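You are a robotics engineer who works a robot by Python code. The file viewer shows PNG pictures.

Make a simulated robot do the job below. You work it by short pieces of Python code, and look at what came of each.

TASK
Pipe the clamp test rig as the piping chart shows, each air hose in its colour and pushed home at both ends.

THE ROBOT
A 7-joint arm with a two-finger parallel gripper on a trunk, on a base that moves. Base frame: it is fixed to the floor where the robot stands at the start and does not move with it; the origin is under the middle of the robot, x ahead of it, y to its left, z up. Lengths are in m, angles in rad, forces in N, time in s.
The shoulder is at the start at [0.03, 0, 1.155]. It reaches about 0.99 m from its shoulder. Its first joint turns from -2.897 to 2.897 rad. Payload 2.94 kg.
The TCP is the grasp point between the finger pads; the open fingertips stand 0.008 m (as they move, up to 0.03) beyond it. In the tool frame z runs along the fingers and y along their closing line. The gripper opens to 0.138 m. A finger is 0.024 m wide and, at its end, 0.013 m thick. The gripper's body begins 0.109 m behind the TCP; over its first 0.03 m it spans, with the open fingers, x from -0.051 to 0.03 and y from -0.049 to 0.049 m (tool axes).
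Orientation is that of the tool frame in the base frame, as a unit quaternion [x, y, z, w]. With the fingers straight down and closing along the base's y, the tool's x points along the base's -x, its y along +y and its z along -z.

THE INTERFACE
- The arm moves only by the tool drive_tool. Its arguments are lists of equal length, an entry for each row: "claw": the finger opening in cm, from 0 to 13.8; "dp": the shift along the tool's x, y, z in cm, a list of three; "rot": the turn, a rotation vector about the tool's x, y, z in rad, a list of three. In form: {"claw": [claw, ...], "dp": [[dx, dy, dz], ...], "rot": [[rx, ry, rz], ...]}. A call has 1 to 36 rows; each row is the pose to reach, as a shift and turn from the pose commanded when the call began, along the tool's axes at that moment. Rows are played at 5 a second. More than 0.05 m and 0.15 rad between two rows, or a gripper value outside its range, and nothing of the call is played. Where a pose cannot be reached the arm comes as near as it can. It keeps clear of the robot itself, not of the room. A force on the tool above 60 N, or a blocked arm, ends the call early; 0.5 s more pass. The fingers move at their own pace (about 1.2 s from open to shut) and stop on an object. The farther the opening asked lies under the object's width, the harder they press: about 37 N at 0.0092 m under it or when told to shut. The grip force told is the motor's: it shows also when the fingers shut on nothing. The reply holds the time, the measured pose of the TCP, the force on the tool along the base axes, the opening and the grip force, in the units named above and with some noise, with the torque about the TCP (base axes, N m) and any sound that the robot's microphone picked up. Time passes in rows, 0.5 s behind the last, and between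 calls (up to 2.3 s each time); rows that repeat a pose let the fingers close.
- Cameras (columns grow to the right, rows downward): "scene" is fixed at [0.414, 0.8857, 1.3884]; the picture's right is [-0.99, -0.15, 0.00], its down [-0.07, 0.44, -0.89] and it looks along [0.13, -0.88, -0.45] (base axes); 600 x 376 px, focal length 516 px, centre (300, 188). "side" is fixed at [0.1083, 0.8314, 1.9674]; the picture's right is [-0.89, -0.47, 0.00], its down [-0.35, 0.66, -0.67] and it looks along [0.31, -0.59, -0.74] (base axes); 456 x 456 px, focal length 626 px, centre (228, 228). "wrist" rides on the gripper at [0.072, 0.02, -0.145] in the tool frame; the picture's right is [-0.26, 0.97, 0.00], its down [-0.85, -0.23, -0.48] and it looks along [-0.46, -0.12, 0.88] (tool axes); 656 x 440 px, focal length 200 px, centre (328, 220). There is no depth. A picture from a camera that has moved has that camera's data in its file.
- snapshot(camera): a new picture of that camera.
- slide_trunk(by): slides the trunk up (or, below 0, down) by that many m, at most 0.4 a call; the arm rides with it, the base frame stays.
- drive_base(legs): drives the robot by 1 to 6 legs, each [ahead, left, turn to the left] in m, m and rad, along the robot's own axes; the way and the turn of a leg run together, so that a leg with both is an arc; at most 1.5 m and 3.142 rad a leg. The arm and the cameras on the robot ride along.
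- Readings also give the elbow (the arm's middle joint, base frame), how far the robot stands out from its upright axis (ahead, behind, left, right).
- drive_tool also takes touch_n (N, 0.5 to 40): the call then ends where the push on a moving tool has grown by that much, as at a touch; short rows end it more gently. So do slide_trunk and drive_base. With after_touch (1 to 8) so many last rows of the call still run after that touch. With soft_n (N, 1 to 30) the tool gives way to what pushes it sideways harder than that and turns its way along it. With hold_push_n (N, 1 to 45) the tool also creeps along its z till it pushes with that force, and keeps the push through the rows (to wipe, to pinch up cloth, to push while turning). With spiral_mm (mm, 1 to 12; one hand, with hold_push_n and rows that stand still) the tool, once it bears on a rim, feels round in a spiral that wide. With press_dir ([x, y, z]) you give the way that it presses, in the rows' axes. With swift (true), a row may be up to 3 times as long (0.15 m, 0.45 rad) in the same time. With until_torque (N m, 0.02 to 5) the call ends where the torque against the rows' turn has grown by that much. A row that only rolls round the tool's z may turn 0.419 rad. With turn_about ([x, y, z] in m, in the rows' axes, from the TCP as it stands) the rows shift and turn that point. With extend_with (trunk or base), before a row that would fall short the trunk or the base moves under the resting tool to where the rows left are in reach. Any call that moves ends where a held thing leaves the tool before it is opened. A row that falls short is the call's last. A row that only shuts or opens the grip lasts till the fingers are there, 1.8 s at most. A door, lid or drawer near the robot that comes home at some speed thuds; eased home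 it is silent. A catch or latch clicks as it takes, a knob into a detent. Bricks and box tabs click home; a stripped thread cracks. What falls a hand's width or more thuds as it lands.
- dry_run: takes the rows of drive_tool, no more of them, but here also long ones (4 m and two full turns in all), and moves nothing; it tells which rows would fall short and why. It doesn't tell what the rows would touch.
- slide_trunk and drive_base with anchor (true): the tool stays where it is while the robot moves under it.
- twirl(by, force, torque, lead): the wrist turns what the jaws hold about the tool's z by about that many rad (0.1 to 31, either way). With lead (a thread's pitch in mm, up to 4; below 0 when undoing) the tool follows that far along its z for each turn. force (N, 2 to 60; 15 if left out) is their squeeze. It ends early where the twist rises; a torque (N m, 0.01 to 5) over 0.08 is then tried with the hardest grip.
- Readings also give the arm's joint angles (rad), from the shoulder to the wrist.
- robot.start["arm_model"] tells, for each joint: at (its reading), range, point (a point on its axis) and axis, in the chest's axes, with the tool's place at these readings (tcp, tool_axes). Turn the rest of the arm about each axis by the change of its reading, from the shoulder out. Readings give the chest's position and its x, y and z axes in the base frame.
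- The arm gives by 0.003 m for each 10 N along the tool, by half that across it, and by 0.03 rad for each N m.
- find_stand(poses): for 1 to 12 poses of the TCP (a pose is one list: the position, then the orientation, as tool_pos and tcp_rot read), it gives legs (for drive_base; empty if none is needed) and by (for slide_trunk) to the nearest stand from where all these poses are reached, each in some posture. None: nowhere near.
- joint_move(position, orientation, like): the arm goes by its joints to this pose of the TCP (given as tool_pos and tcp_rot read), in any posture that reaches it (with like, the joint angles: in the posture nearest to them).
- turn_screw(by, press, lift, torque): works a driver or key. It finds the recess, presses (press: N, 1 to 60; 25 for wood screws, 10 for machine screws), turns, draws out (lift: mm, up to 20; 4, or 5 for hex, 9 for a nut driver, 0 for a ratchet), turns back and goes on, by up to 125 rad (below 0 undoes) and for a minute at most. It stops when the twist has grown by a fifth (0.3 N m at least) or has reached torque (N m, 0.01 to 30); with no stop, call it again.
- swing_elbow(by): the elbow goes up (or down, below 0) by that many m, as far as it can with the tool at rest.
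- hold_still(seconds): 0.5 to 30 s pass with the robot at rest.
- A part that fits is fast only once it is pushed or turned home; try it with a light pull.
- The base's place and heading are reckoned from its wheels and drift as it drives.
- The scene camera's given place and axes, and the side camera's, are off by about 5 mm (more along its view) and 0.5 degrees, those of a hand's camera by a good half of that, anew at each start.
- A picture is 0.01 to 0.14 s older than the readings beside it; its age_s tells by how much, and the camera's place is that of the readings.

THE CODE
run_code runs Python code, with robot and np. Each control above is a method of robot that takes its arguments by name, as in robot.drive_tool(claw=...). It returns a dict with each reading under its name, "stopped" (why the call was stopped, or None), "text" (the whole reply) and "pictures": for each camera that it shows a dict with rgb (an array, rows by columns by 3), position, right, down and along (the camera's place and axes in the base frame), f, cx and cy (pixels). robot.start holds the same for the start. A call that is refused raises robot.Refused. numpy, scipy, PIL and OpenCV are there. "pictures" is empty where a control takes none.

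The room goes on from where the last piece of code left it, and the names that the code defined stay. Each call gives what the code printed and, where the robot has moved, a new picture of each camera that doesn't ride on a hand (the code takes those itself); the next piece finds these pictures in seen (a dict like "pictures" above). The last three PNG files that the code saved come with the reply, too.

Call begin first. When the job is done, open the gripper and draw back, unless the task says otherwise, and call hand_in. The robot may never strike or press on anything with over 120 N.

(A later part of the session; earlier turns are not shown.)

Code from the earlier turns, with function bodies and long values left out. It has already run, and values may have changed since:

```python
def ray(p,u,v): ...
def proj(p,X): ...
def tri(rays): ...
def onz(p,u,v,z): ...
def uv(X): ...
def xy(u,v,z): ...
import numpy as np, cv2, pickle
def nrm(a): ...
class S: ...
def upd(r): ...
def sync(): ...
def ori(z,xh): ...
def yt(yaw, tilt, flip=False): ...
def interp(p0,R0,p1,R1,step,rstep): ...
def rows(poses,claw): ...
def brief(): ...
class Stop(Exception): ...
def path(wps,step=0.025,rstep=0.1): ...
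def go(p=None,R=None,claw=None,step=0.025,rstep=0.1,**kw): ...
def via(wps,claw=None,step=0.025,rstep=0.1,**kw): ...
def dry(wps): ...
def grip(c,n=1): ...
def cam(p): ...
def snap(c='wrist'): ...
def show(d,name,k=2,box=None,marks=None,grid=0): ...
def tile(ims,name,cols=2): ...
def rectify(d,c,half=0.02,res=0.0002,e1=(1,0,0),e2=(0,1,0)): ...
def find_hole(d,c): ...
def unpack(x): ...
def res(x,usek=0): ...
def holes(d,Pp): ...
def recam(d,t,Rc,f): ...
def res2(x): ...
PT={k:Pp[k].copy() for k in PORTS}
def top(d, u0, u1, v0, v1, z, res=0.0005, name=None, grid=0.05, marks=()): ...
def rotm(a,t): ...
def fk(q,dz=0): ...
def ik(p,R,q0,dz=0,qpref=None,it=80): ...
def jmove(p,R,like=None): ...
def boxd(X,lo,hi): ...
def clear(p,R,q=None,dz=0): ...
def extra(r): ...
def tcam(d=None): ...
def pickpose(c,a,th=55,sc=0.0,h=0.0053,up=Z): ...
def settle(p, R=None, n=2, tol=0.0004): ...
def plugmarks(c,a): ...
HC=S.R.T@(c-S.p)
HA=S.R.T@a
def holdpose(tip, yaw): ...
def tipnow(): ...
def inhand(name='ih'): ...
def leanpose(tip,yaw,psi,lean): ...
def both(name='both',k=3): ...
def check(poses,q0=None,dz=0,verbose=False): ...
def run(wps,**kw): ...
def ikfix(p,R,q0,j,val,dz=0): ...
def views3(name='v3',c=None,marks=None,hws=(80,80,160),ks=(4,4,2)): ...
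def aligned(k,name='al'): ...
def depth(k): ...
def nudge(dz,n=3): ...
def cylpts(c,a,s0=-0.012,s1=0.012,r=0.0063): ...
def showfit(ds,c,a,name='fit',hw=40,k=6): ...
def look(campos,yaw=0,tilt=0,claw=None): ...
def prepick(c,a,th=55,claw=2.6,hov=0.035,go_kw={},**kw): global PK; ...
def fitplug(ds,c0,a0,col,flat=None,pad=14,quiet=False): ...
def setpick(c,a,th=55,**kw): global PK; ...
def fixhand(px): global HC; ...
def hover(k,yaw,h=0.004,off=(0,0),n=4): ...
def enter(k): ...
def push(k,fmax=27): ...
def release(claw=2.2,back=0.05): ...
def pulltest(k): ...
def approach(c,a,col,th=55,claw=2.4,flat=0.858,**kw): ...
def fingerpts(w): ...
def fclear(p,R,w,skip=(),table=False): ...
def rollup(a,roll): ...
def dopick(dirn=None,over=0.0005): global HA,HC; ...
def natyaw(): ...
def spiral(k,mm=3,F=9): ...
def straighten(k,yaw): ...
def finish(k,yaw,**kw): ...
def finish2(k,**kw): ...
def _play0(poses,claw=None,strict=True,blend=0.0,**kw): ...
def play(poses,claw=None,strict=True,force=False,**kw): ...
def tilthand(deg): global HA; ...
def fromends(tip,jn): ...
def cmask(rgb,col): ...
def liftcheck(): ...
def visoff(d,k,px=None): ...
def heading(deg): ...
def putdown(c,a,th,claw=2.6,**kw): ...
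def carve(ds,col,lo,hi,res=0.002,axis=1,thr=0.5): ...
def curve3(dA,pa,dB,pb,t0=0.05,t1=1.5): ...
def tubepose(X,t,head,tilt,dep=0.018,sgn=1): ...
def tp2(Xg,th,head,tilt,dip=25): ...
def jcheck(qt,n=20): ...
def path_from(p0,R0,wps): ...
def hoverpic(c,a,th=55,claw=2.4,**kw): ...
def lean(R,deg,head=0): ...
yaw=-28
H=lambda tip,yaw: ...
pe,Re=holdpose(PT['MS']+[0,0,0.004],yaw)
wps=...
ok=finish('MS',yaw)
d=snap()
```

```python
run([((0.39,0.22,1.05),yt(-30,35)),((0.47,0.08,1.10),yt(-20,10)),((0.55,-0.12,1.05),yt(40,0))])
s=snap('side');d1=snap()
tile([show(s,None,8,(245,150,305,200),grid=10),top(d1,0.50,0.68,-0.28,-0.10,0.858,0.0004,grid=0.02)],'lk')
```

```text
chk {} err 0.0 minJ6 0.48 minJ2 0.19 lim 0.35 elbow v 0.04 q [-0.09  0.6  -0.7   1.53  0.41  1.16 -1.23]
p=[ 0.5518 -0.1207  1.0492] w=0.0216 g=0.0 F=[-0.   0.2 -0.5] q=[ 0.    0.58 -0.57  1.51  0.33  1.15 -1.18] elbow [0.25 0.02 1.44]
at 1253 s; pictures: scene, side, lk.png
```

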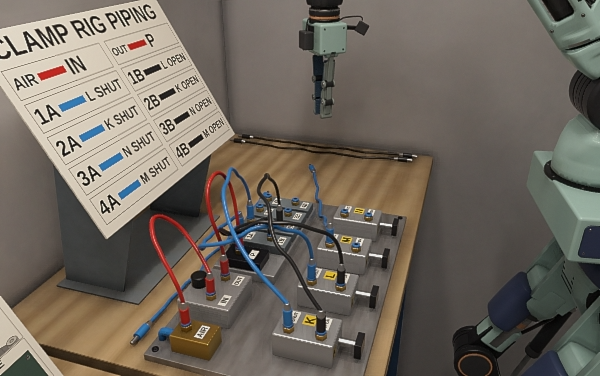

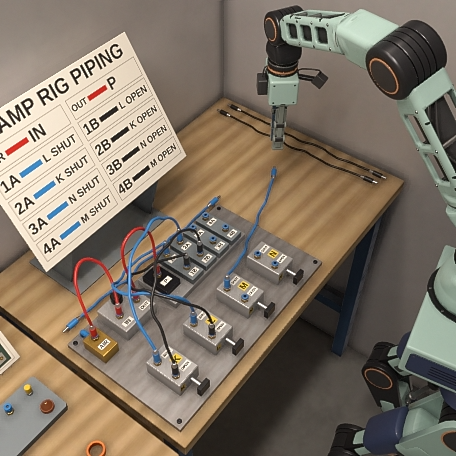

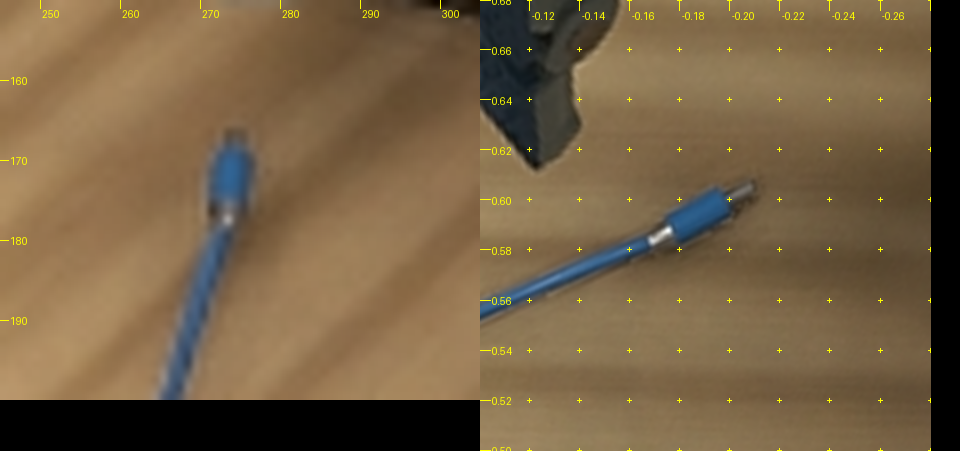

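```python
c=np.array([0.5945,-0.1875,0.858]);a=heading(-62)
p,R=pickpose(c,a,50)
wps=[((0.58,-0.16,1.0),yt(90,-20)),(p+[0,0,0.06],R)]
check(path(wps+[(p,R)]),verbose=True)
run(wps)
d=hoverpic(c,a,50,2.2);c2,a2=fitplug([d],c,a,'blue',flat=0.858,pad=8)
```

```text
chk {'table': 0.035} err 0.0 minJ6 0.11 minJ2 0.59 lim 0.64 elbow v 0.02 q [-0.55  1.16 -0.91  1.89 -0.41  0.11 -1.34]
chk {} err 0.0 minJ6 0.19 minJ2 0.59 lim 0.64 elbow v 0.02 q [-0.56  0.99 -0.94  1.93 -0.46  0.19 -1.41]
p=[ 0.5882 -0.1753  0.9386] w=0.0216 g=0.0 F=[ 0.2 -0.3 -0.7] q=[-0.56  1.   -0.94  1.93 -0.47  0.18 -1.4 ] elbow [0.28 0.19 1.33]
p=[ 0.589  -0.1758  0.9129] w=0.0216 g=0.0 F=[-0.3 -0.   0.3] q=[-0.55  1.06 -0.92  1.91 -0.45  0.16 -1.38]
fit c [ 0.5922 -0.1848  0.858 ] a [ 0.511  -0.8596  0.    ] head -59.3 dip -0.0 score [0.82]
at 1259 s; pictures: scene, side, pre.png
```

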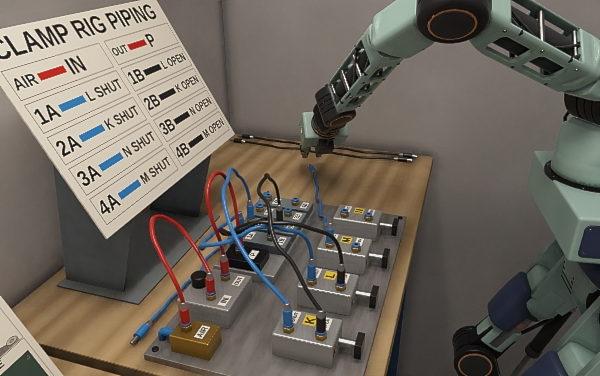

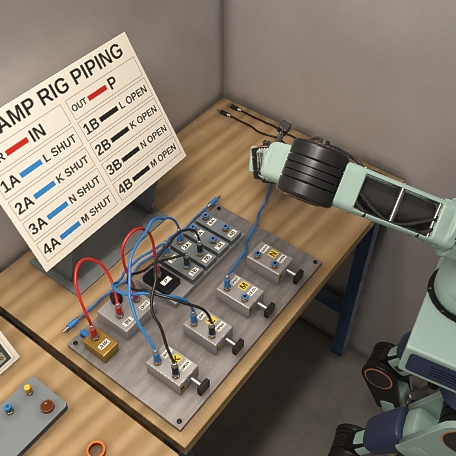

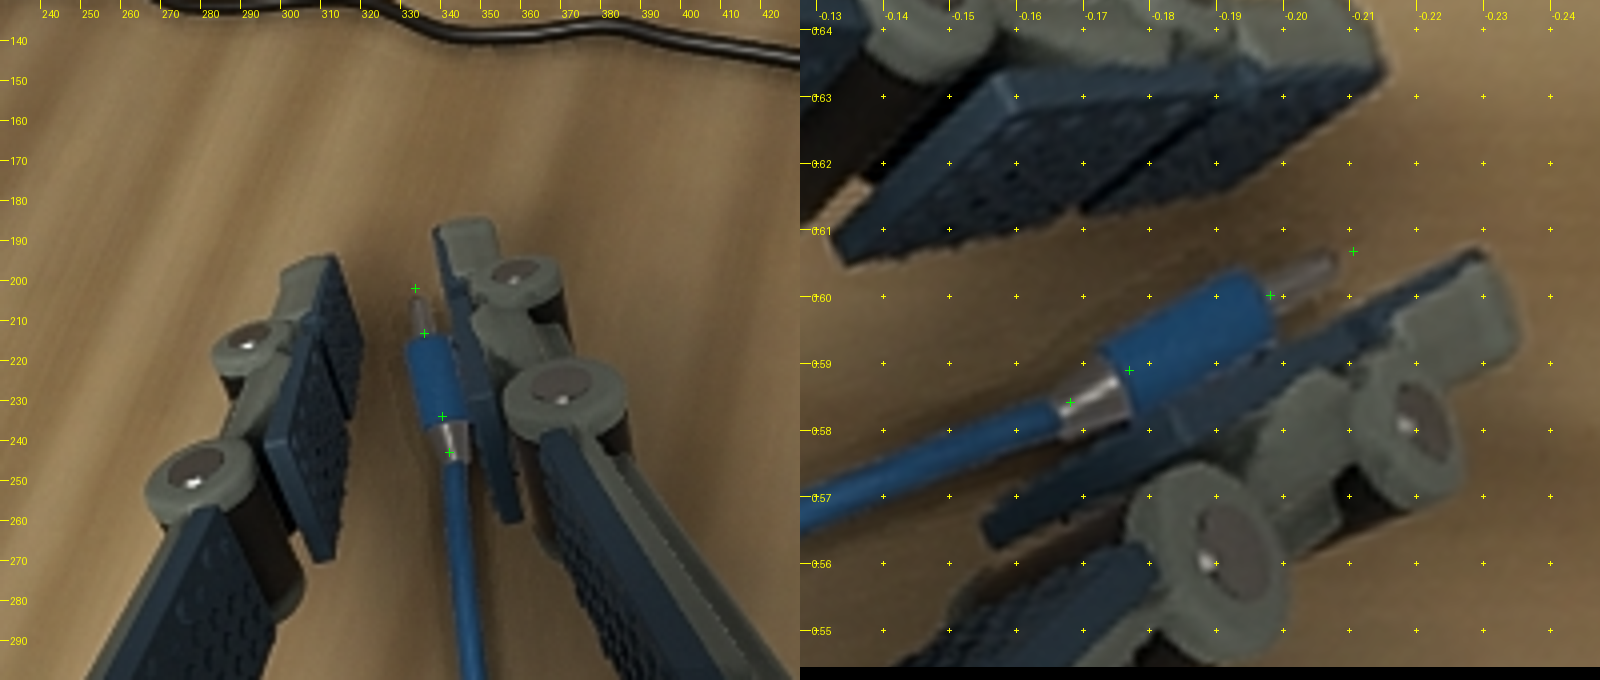

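```python
setpick(np.array([0.5928,-0.1858,0.858]),heading(-61),50)
im=dopick(over=0.004); liftcheck(); print(brief())
ims=[im,inhand(None)]
go(S.cp+[-0.005,0.015,0.04],step=0.006);upd(robot.hold_still(seconds=0.5));ims.append(inhand(None))
tile(ims,'ih',3)
```

```text
down [-0.0011 -0.0001 -0.0005]
p=[ 0.586  -0.1756  0.8777] w=0.0128 g=37.0 F=[0.2 0.2 0.6] q=[-0.56  1.16 -0.92  1.91 -0.44  0.09 -1.33]
in hand [-0.0073 -0.0011  0.022 ] [0.6407 0.0012 0.7678]
p=[ 0.5867 -0.1776  0.8902] w=0.0128 g=37.0 F=[-0.3  0.1 -0.4] q=[-0.56  1.13 -0.93  1.92 -0.45  0.1  -1.34]
at 1269 s; pictures: scene, side, ih.png
```

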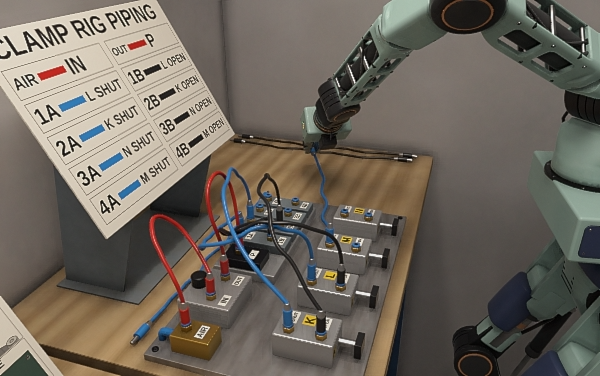

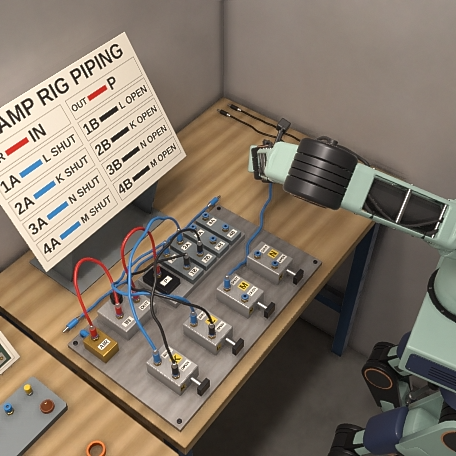

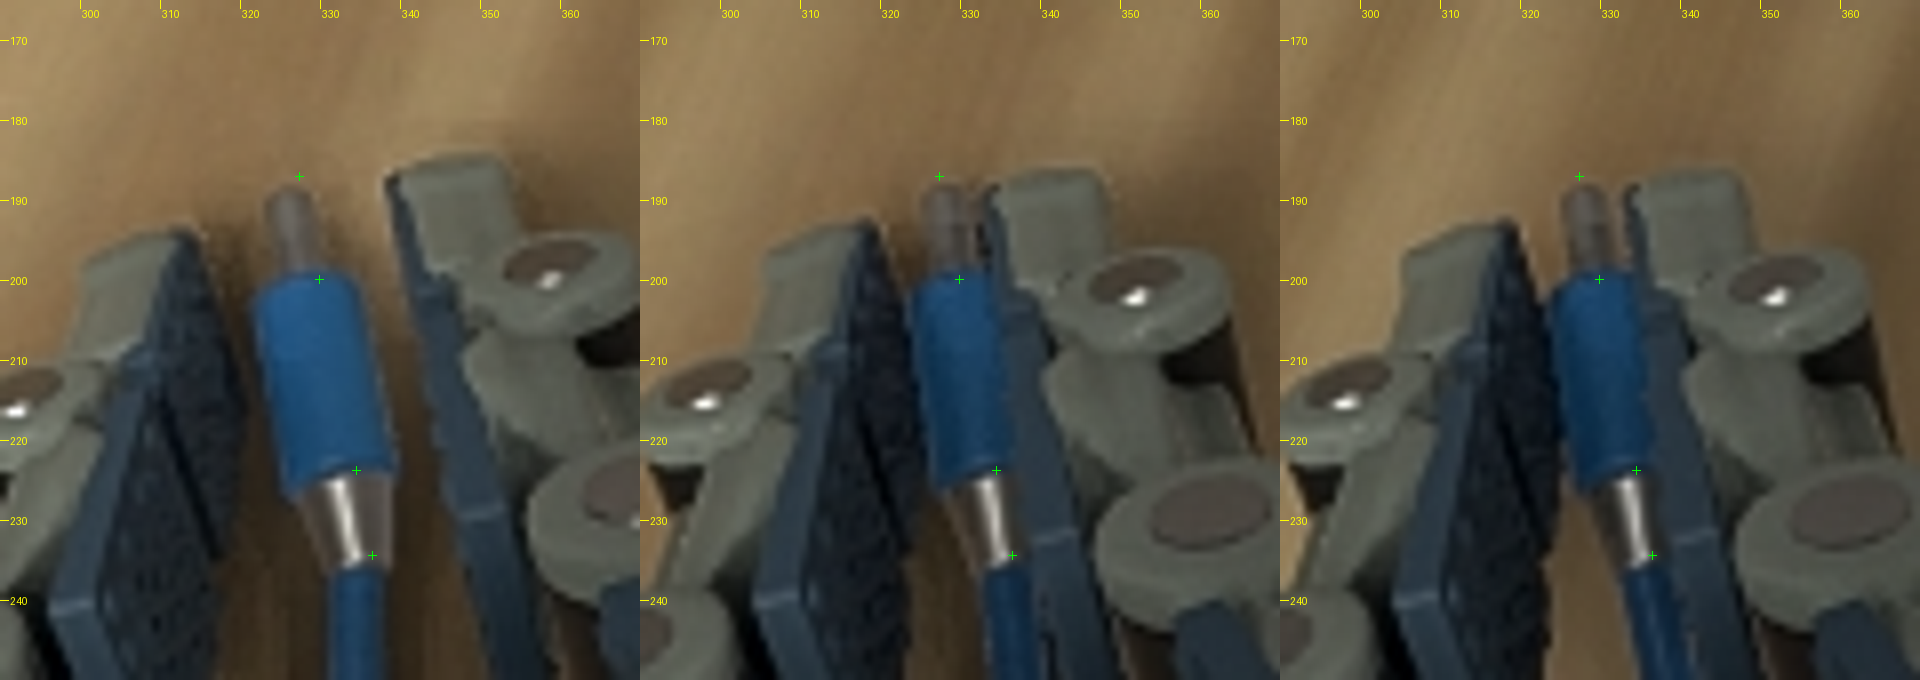

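```python
fixhand((327.8,188.2))
yaw=75
pe,Re=holdpose(PT['4A']+[0,0,0.004],yaw);print(fclear(pe,Re,0.022,skip=('4A',)))
w1=[((0.57,-0.13,1.03),yt(112,-25)),((0.54,-0.03,1.20),yt(100,-5)),((0.53,0.12,1.28),yt(85,5)),((0.54,0.24,1.28),yt(75,12)),((0.58,0.29,1.24),yt(70,15))]
w2=[((0.62,0.22,1.19),yt(70,20)),((0.62,0.13,1.13),yt(72,28)),H((0.612,0.07,1.02),yaw),H(PT['4A']+[0,0,0.03],yaw)]
check(path(w1),verbose=True);check(path(w1+w2+[(pe,Re)]),verbose=True)
```

```text
HC [-0.0082  0.0006  0.0215]
(0.0274, '4B', 0.9251)
chk {} err 0.0 minJ6 0.28 minJ2 0.36 lim 0.32 elbow v 0.03 q [-0.38  0.58 -0.3   0.9   0.37  1.51 -0.91]
chk {'chart': 0.053, 'rig': 0.051} err 0.0 minJ6 0.28 minJ2 0.36 lim 0.32 elbow v -0.04 q [ 0.3   0.76 -0.11  1.61  0.97  1.01 -2.17]
at 1269 s; pictures: none, as the robot has not moved
```

```python
run(w1[:3],step=0.013,rstep=0.055)
s1=[snap('scene'),snap('side')]
run(w1[3:],step=0.012,rstep=0.055);upd(robot.hold_still(seconds=1))
s2=[snap('scene'),snap('side')]
tile([show(s[i],None,2,[(130,0,430,300),(70,60,370,360)][i]) for s in (s1,s2) for i in (0,1)],'b1')
```

```text
chk {} err 0.0 minJ6 0.28 minJ2 0.36 lim 0.32 elbow v 0.03 q [-0.24  0.38 -0.34  1.08  0.21  1.68 -1.37]
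p=[0.5313 0.1224 1.2807] w=0.0128 g=36.5 F=[ 0.5 -0.1 -0.6] q=[-0.25  0.4  -0.35  1.06  0.22  1.69 -1.37] elbow [0.19 0.06 1.47]
chk {} err 0.0 minJ6 1.52 minJ2 0.4 lim 0.33 elbow v 0.07 q [-0.39  0.59 -0.31  0.9   0.38  1.52 -0.91]
p=[0.5792 0.2894 1.2411] w=0.0128 g=37.3 F=[ 1.2 -0.7 -0.1] q=[-0.37  0.59 -0.28  0.9   0.36  1.52 -0.9 ] elbow [0.23 0.11 1.44]
at 1284 s; pictures: scene, side, b1.png
```

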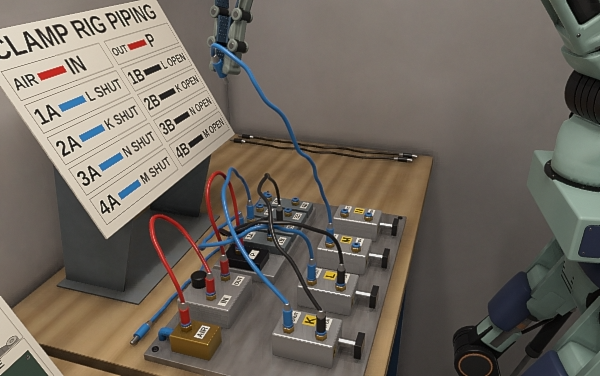

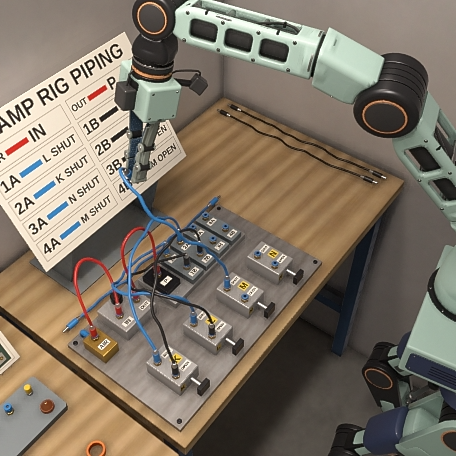

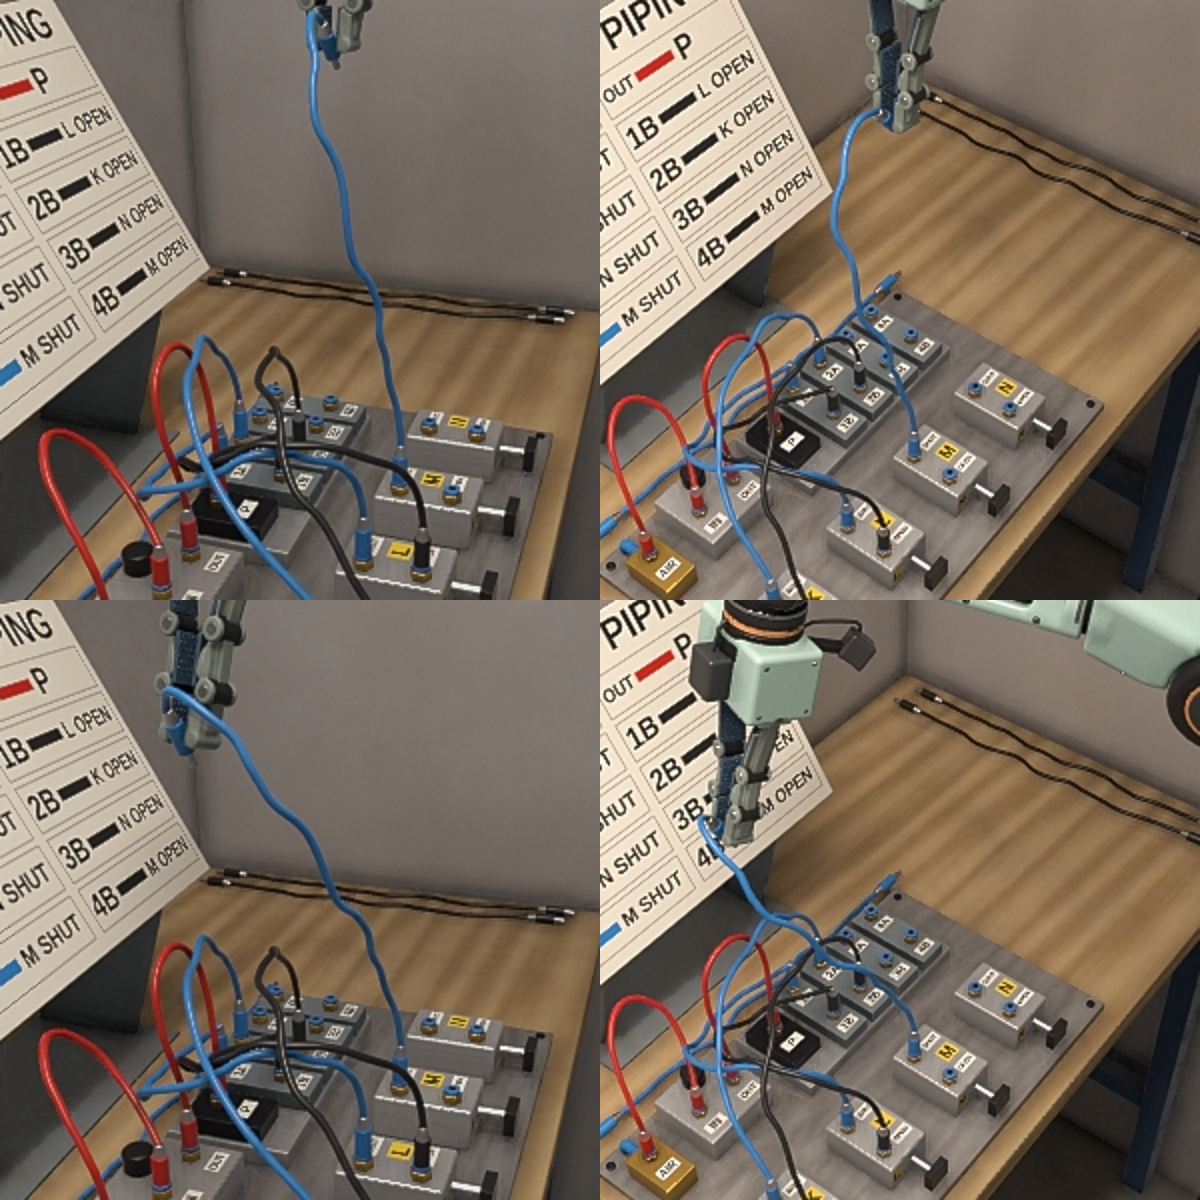

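```python
pa=(np.array([(398,1040),(385,990),(365,935),(330,885),(300,830),(265,785),(230,740),(195,703)])-[0,600])/2+[130,0]
pb=(np.array([(912,1030),(900,1000),(875,975),(840,965),(815,945),(770,915),(735,875),(708,835),(700,818)])-[600,600])/2+[70,60]
P=curve3(s2[0],pa,s2[1],pb,0.2,1.3)
print(S.p+S.R@(HC-0.022*HA), np.linalg.norm(np.diff(P,axis=0),axis=1).sum())
d=snap();show(d,'lk',2)
```

```text
[0.448  0.2116 0.9573] 0.2
[0.4577 0.2214 1.0077] 0.1
[0.4658 0.2541 1.0696] 0.0
[0.4803 0.2947 1.1237] 0.1
[0.4922 0.3219 1.1717] 0.3
[0.5099 0.3376 1.2051] 0.3
[0.5298 0.3443 1.2341] 0.1
[0.5539 0.3411 1.2549] 0.1
[0.5863 0.311  1.2423] 0.3571181519145624
at 1284 s; pictures: lk.png
```

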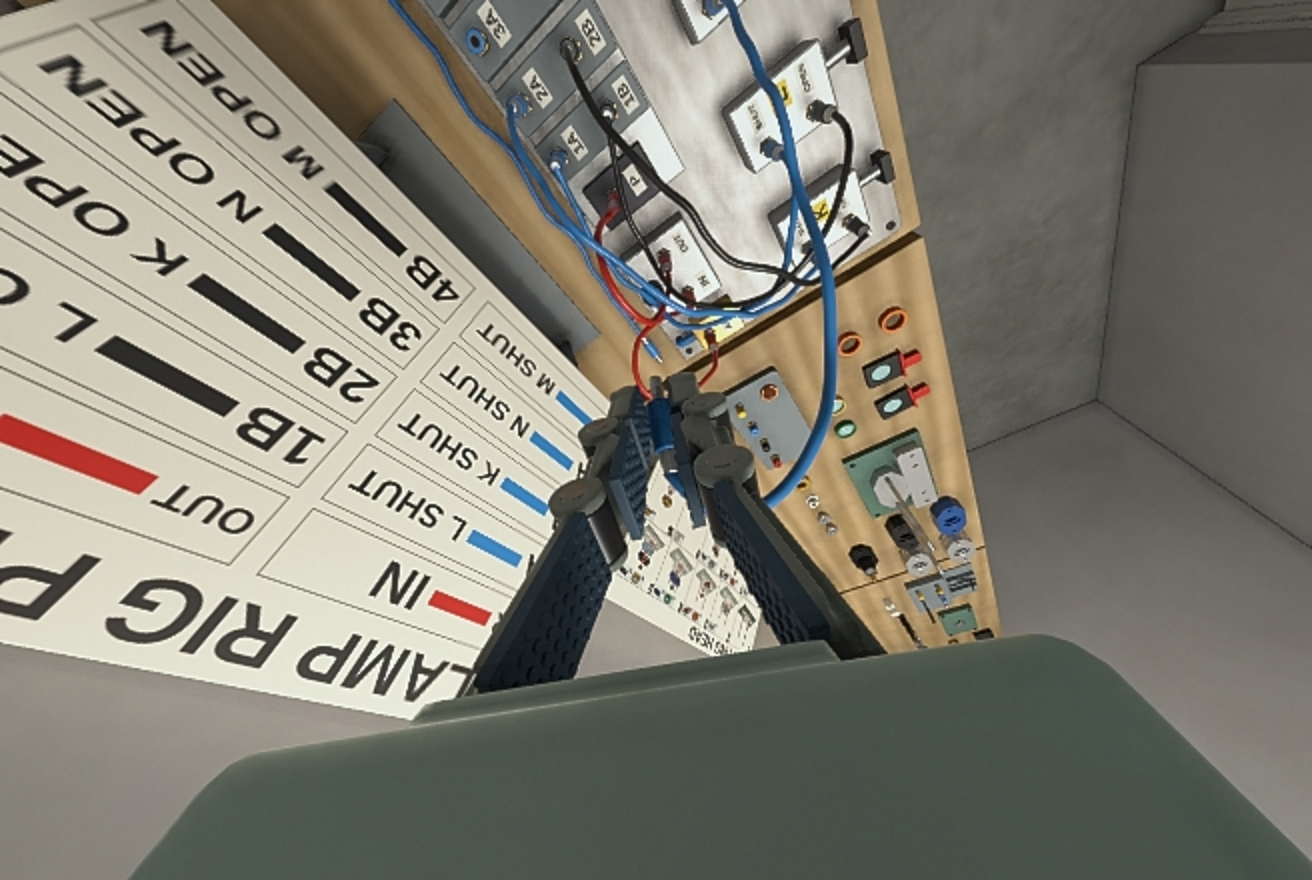

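```python
run(w2,step=0.012,rstep=0.055)
hover('4A',yaw);d=aligned('4A');e=visoff(d,'4A');both('b1',2)
```

```text
chk {'chart': 0.053} err 0.0 minJ6 1.04 minJ2 0.52 lim 0.55 elbow v -0.04 q [ 0.3   0.72 -0.11  1.6   0.93  1.04 -2.12]
p=[0.6065 0.0557 0.9787] w=0.0128 g=37.3 F=[-0.5  0.7 -0.3] q=[ 0.29  0.73 -0.13  1.59  0.95  1.05 -2.12] elbow [ 0.29 -0.03  1.39]
hover tip-port [-0.3 -0.2  3.1] mm axis [-0.   0.2] F=[ 0.4  0.1 -0.4]
hole contrast 55.7
vis offset mm [-0.1 -0.6]
at 1295 s; pictures: scene, side, al.png, b1.png
```

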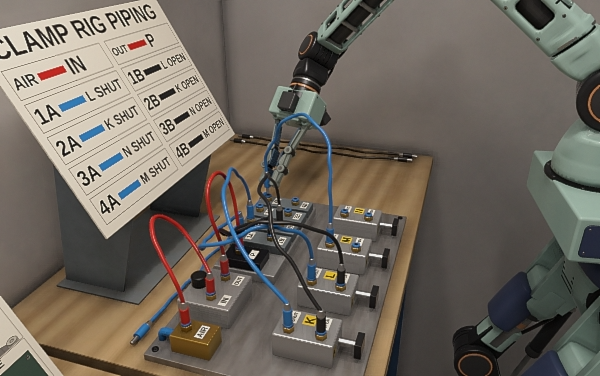

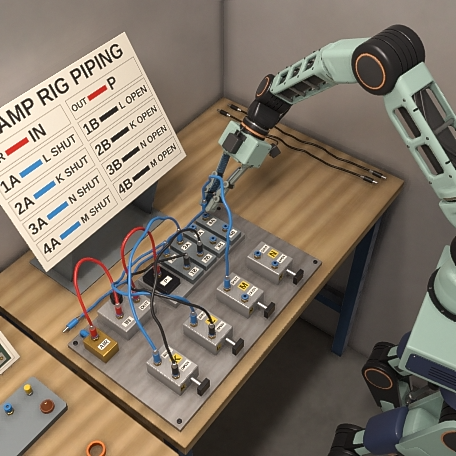

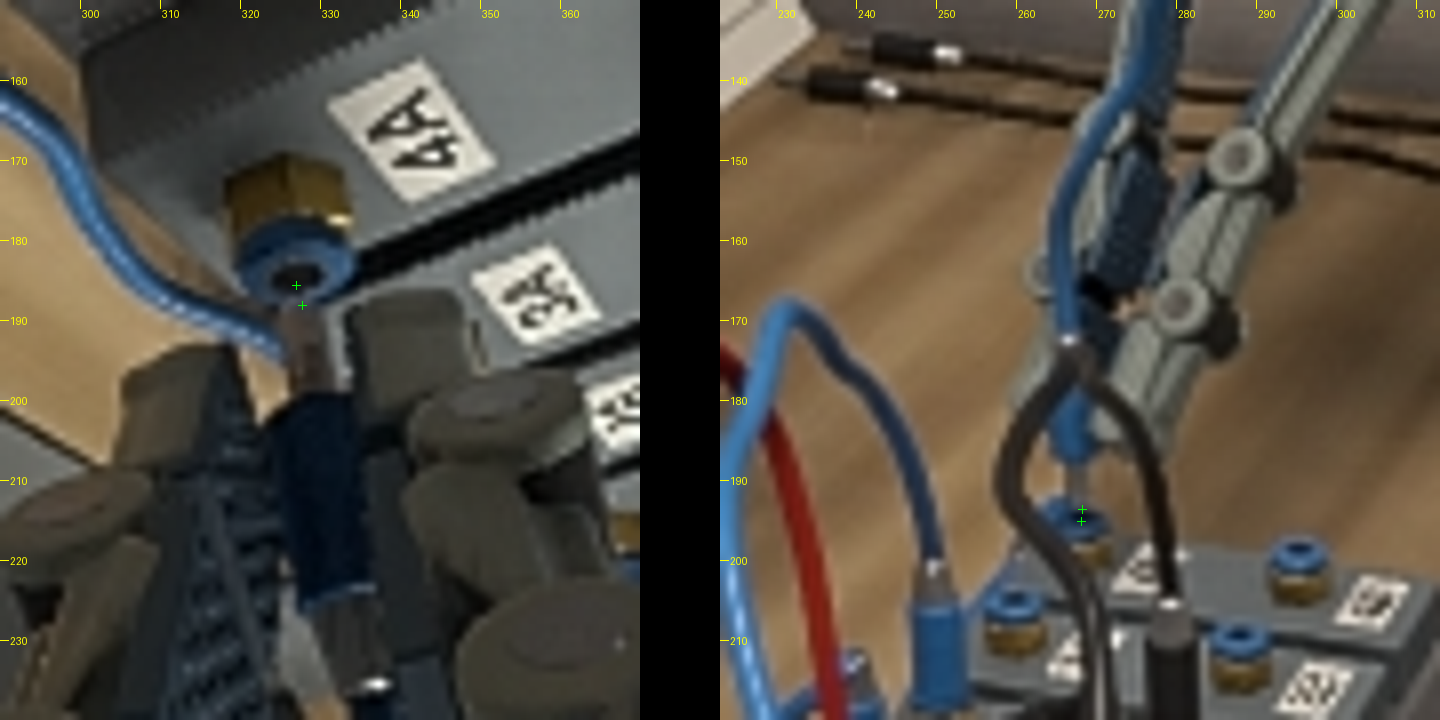

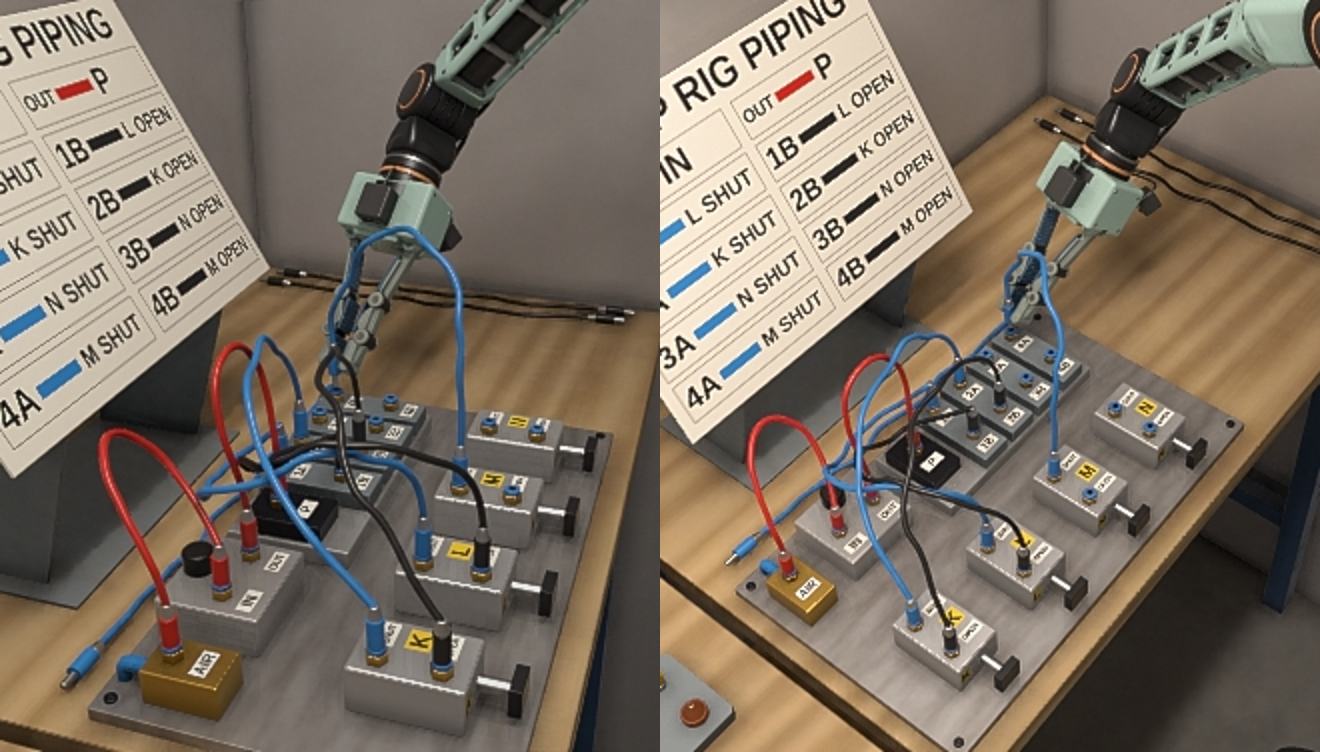

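```python
hover('4A',yaw,off=(0,0))
ok=finish('4A',yaw); print(ok,brief())
go(S.cp-S.cR[:,2]*0.04,step=0.012);upd(robot.hold_still(seconds=2))
d=snap();show(d,'lk',2);both('b1',2)
```

```text
hover tip-port [0.3 0.1 3.6] mm axis [-0.   0.2] F=[-0.  -0.4  0.4]
enter tip-port [-0.4 -0.8 -5.4] mm axis [-0.  -0.3] F=[-1.7 -0.1  0.8]
   tip-port [ 0.8 -0.7 -9. ] mm axis [0.4 0.1] F=[-2.1  0.2  7.3] 
   tip-port [ -0.4  -0.1 -10.5] mm axis [0.3 0.2] F=[-4.3 -2.4 14. ] 
   tip-port [ -0.2  -1.5 -14.9] mm axis [0.3 0.2] F=[-2.8 -1.9 12.2] heard: snap
bottom tip-port [ -0.2  -1.6 -15.3] mm axis [0.4 0.3] F=[-3.5 -2.3 16.3] SNAP
pull [-0.03, -2.55, -4.59] moved 0.1 
reseat tip-port [ -0.1  -1.7 -15.2] mm axis [ 0.4 -0. ] F=[-3.  -2.5 10.4] 
4A done
True p=[0.5976 0.0257 0.9718] w=0.0218 g=0.1 F=[ 0.5 -0.4 -0.3] q=[ 0.34  0.73 -0.14  1.6   0.94  1.07 -2.17]
at 1313 s; pictures: scene, side, lk.png, b1.png
```

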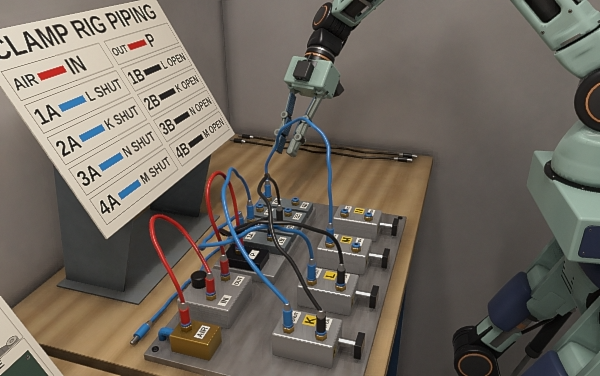

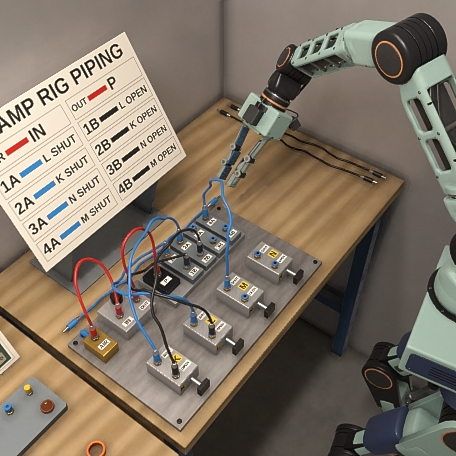

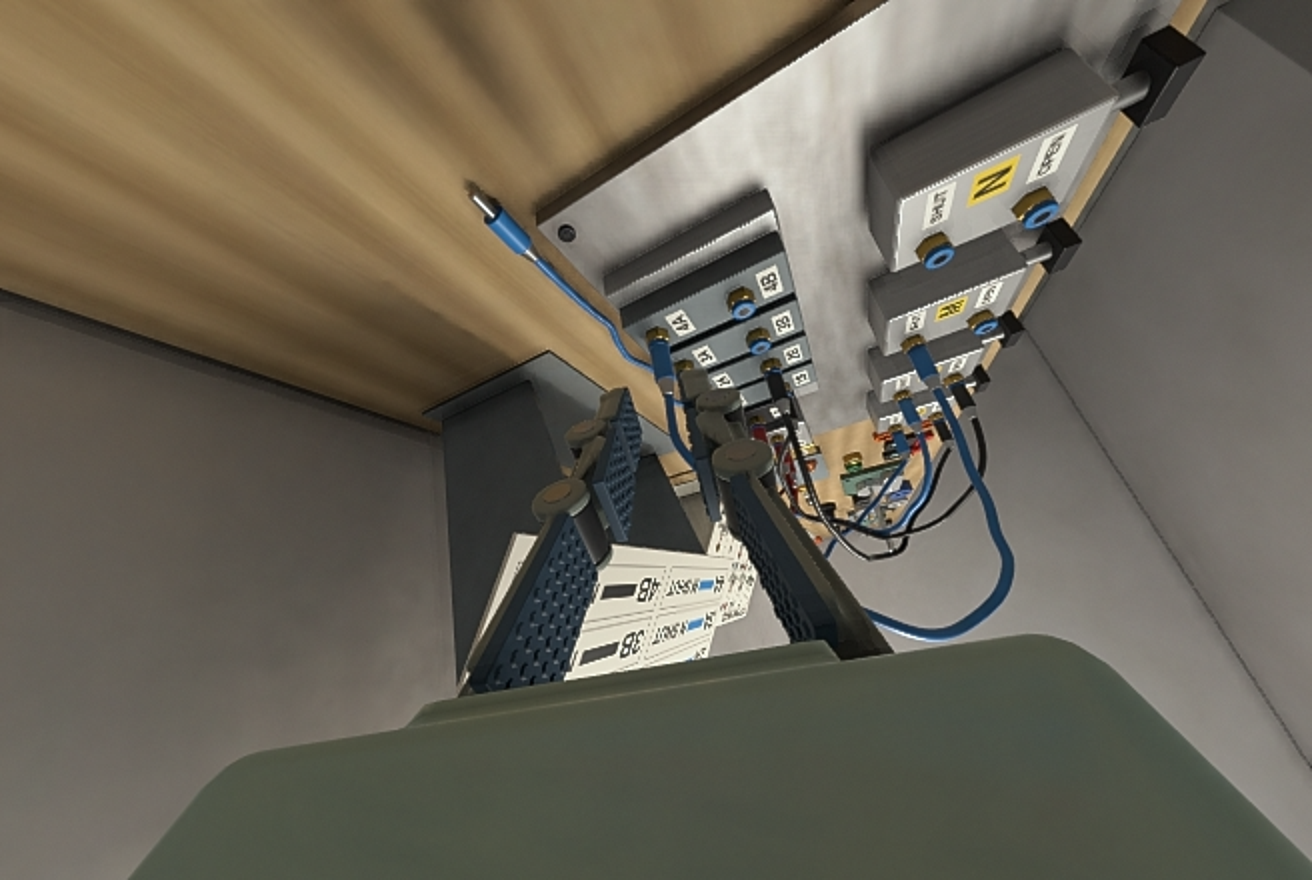

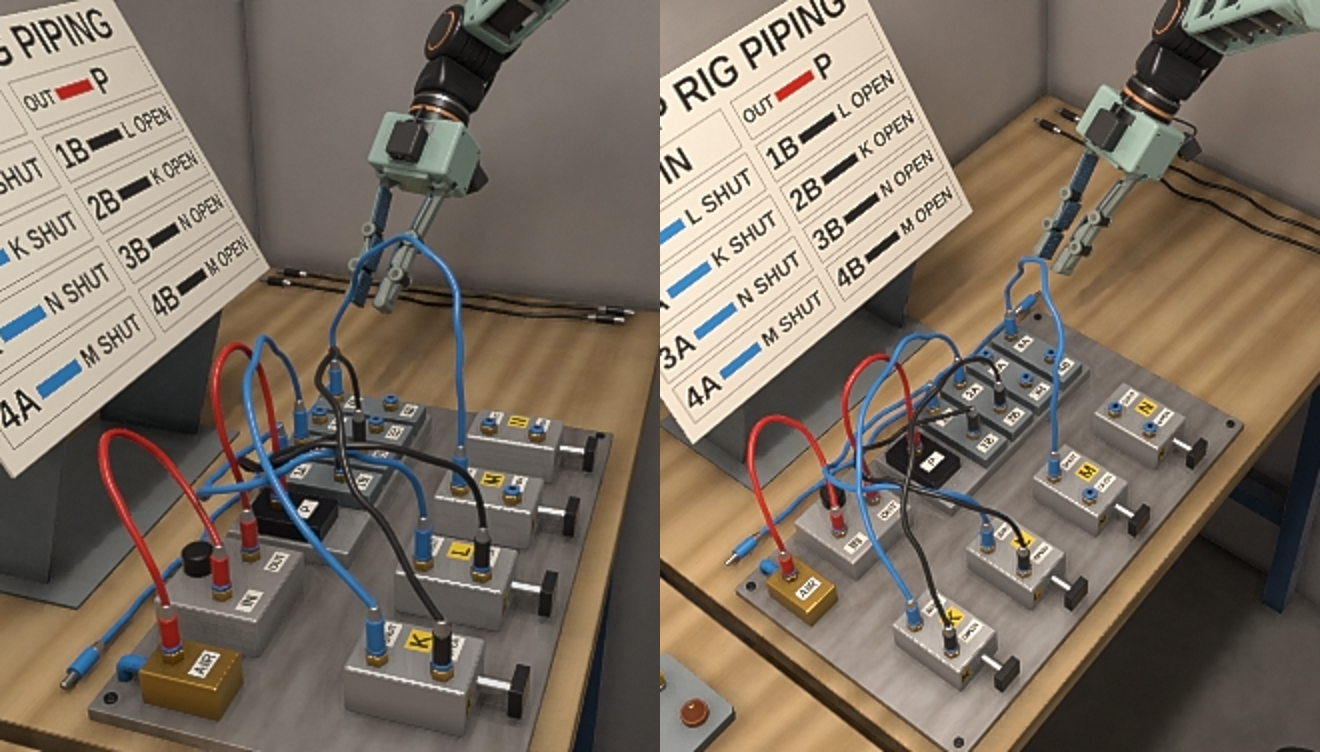

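```python
sc_,sd_=snap('scene'),snap('side')
tile([show(sc_,None,6,(250,100,350,240),grid=10),show(sd_,None,6,(180,160,280,300),grid=10)],'lk')
pa=np.array([(334,335),(345,295),(365,252),(385,240),(408,236),(430,255),(452,285),(460,330),(460,400)])/2+[100,0]
pb=(np.array([(1010,312),(1008,290),(1018,272),(1022,260),(1035,259),(1046,266),(1043,290),(1053,320),(1057,370),(1056,440)])-[660,0])/2+[30,50]
P=curve3(sc_,pa,sd_,pb,0.2,1.3)
```

```text
[0.6088 0.0784 0.9742] 0.0
[0.6007 0.0667 1.0129] 0.0
[0.5647 0.108  1.0751] 0.4
[0.5447 0.1109 1.0895] 0.0
[0.518  0.1285 1.1017] 0.0
[0.4883 0.1631 1.0997] 0.1
[0.4634 0.1851 1.0844] 0.2
[0.453  0.1955 1.0505] 0.0
[0.45   0.2008 0.9894] 0.3
at 1313 s; pictures: lk.png
```

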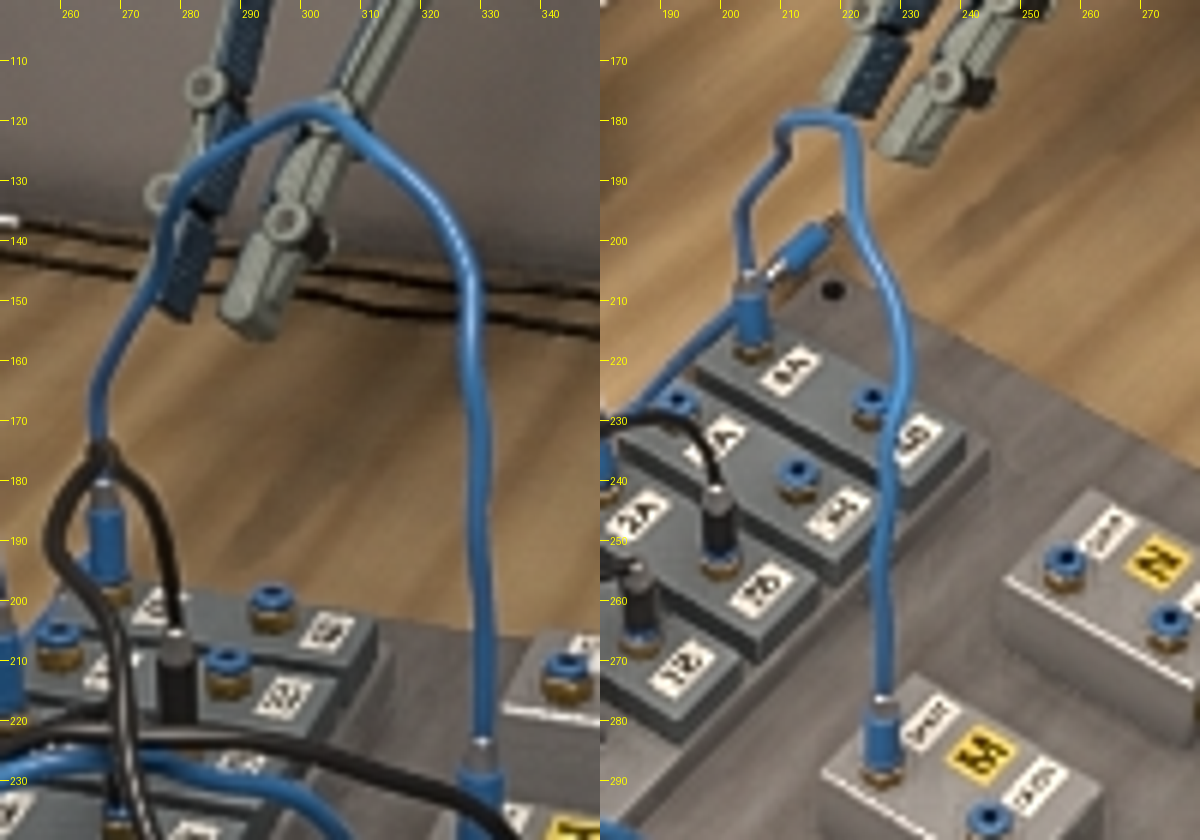

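```python
run([((0.54,-0.03,1.06),yt(60,15)),((0.48,0.07,1.075),yt(50,5))]);go(claw=0.6)
via([((0.55,0.155,1.075),yt(50,5)),((0.59,0.21,1.065),yt(50,5))],step=0.005,touch_n=4,strict=False);print(brief())
upd(robot.hold_still(seconds=3))
s1=[snap('scene'),snap('side')]
go((0.50,0.09,1.09),step=0.012);go((0.50,0.0,1.09),step=0.02);upd(robot.hold_still(seconds=3))
s2=[snap('scene'),snap('side')]
tile([show(s[i],None,2,[(130,0,430,300),(70,60,370,360)][i]) for s in (s1,s2) for i in (0,1)],'b1')
```

```text
chk {} err 0.0 minJ6 0.98 minJ2 0.26 lim 0.7 elbow v -0.04 q [-0.33  0.26 -0.44  1.86  0.21  1.   -0.92]
p=[0.4783 0.0703 1.0746] w=0.0218 g=0.1 F=[-0.8 -0.4 -0.3] q=[-0.34  0.26 -0.45  1.87  0.21  1.   -0.92] elbow [0.14 0.05 1.49]
p=[0.5908 0.2075 1.0641] w=0.0058 g=2.1 F=[-0.5 -4.  -4.4] q=[-0.4   0.65 -0.38  1.3   0.31  1.18 -0.72]
  !! off target [-0.0036  0.0161 -0.0093] 0.033475478916758894
Traceback (most recent call last):
  File "code158", line 5, in <module>
    go((0.50,0.09,1.09),step=0.012);go((0.50,0.0,1.09),step=0.02);upd(robot.hold_still(seconds=3))
                                    ~~^^^^^^^^^^^^^^^^^^^^^^^^^^^
  File "code69", line 34, in play
    r=_play0(poses[i:i+15],None,strict,blend=0.4)
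  File "code69", line 22, in _play0
    if strict: raise Stop('off target '+brief())
               ^^^^^^^^^^^^^^^^^^^^^^^^^^^^^^^^^
Stop: off target p=[0.4964 0.0161 1.0807] w=0.005 g=0.1 F=[ -1.6  24.3 -24.5] q=[-0.19  0.3  -0.46  1.78  0.24  1.07 -1.09]
at 1332 s; pictures: scene, side
```

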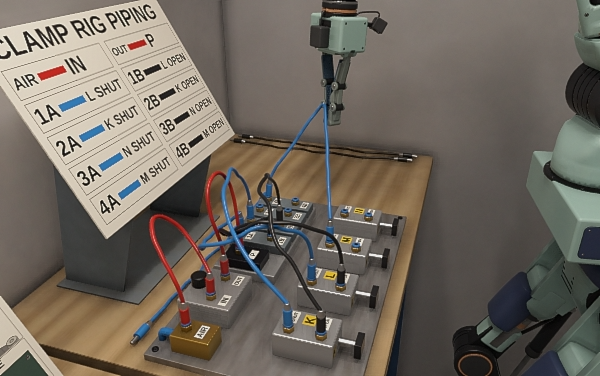

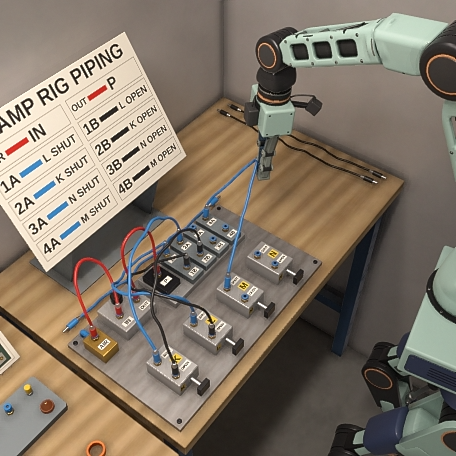

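```python
sync()
_play0(interp(S.cp,S.cR,np.array([0.515,0.10,1.06]),S.cR,0.02,0.1),None,False);print(brief())
upd(robot.hold_still(seconds=0.5));print(brief())
d=snap();s2=[snap('scene'),snap('side')]
tile([show(s1[0],None,4,(170,40,330,220)),show(s2[0],None,4,(240,40,400,220)),show(d,None,2,(170,60,490,420))],'b1',3)
```

```text
!! off target [ 0.0054 -0.0146  0.0103] 0.033822402598855994
p=[0.5204 0.0854 1.0703] w=0.005 g=0.0 F=[ 0.8 -0.2  1.2] q=[-0.32  0.38 -0.45  1.72  0.26  1.03 -0.93]
p=[0.5204 0.0851 1.0703] w=0.005 g=0.1 F=[-0.6  0.4  0.6] q=[-0.32  0.38 -0.45  1.72  0.26  1.03 -0.94]
at 1334 s; pictures: scene, side, b1.png
```

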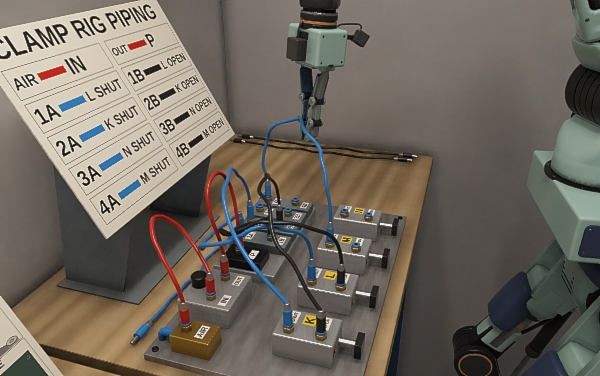

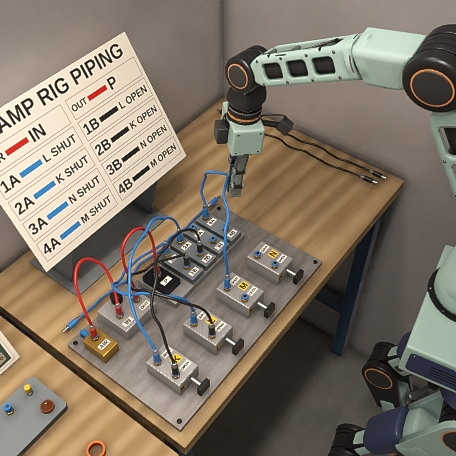

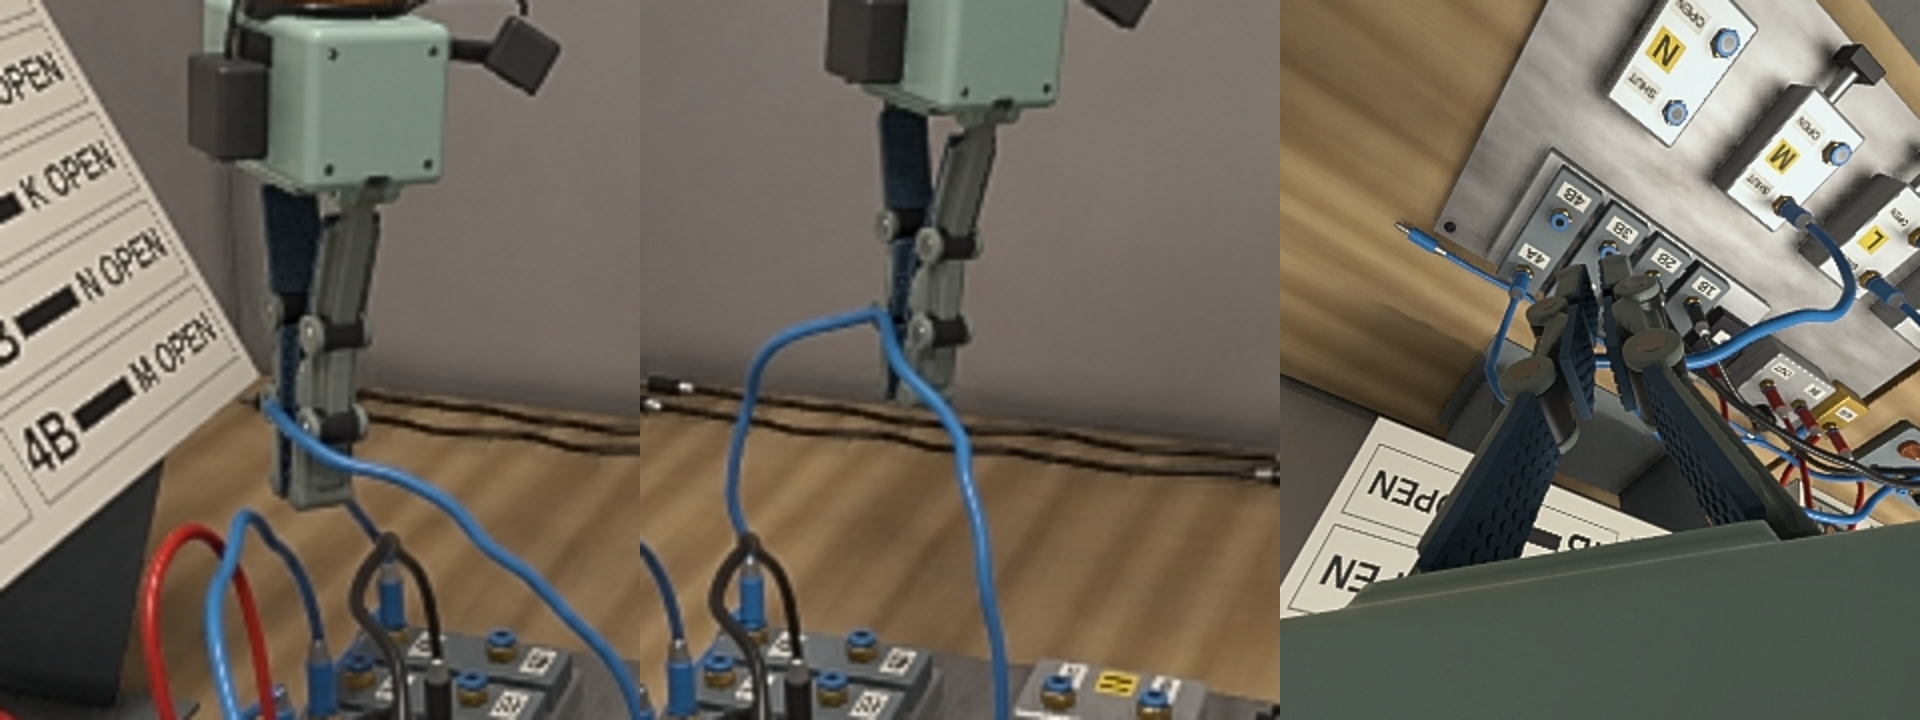

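```python
tile([show(s2[0],None,10,(275,90,335,150),grid=10),show(s2[1],None,10,(200,145,260,205),grid=10),show(d,None,5,(260,170,400,290),grid=10)],'b1',3)
X,e=tri([ray(s2[0],299,118.5),ray(s2[1],226.5,174)]);print(X,e,S.R.T@(X-S.p))
```

```text
[0.5426 0.0822 1.0836] [0.0009753049731093313, 0.0009753049731094992] [-0.0132 -0.0189 -0.0122]
at 1334 s; pictures: none, as the robot has not moved
```

View /tmp/b1.png

```text
The path /tmp/b1.png does not exist. Please provide a valid path.
```

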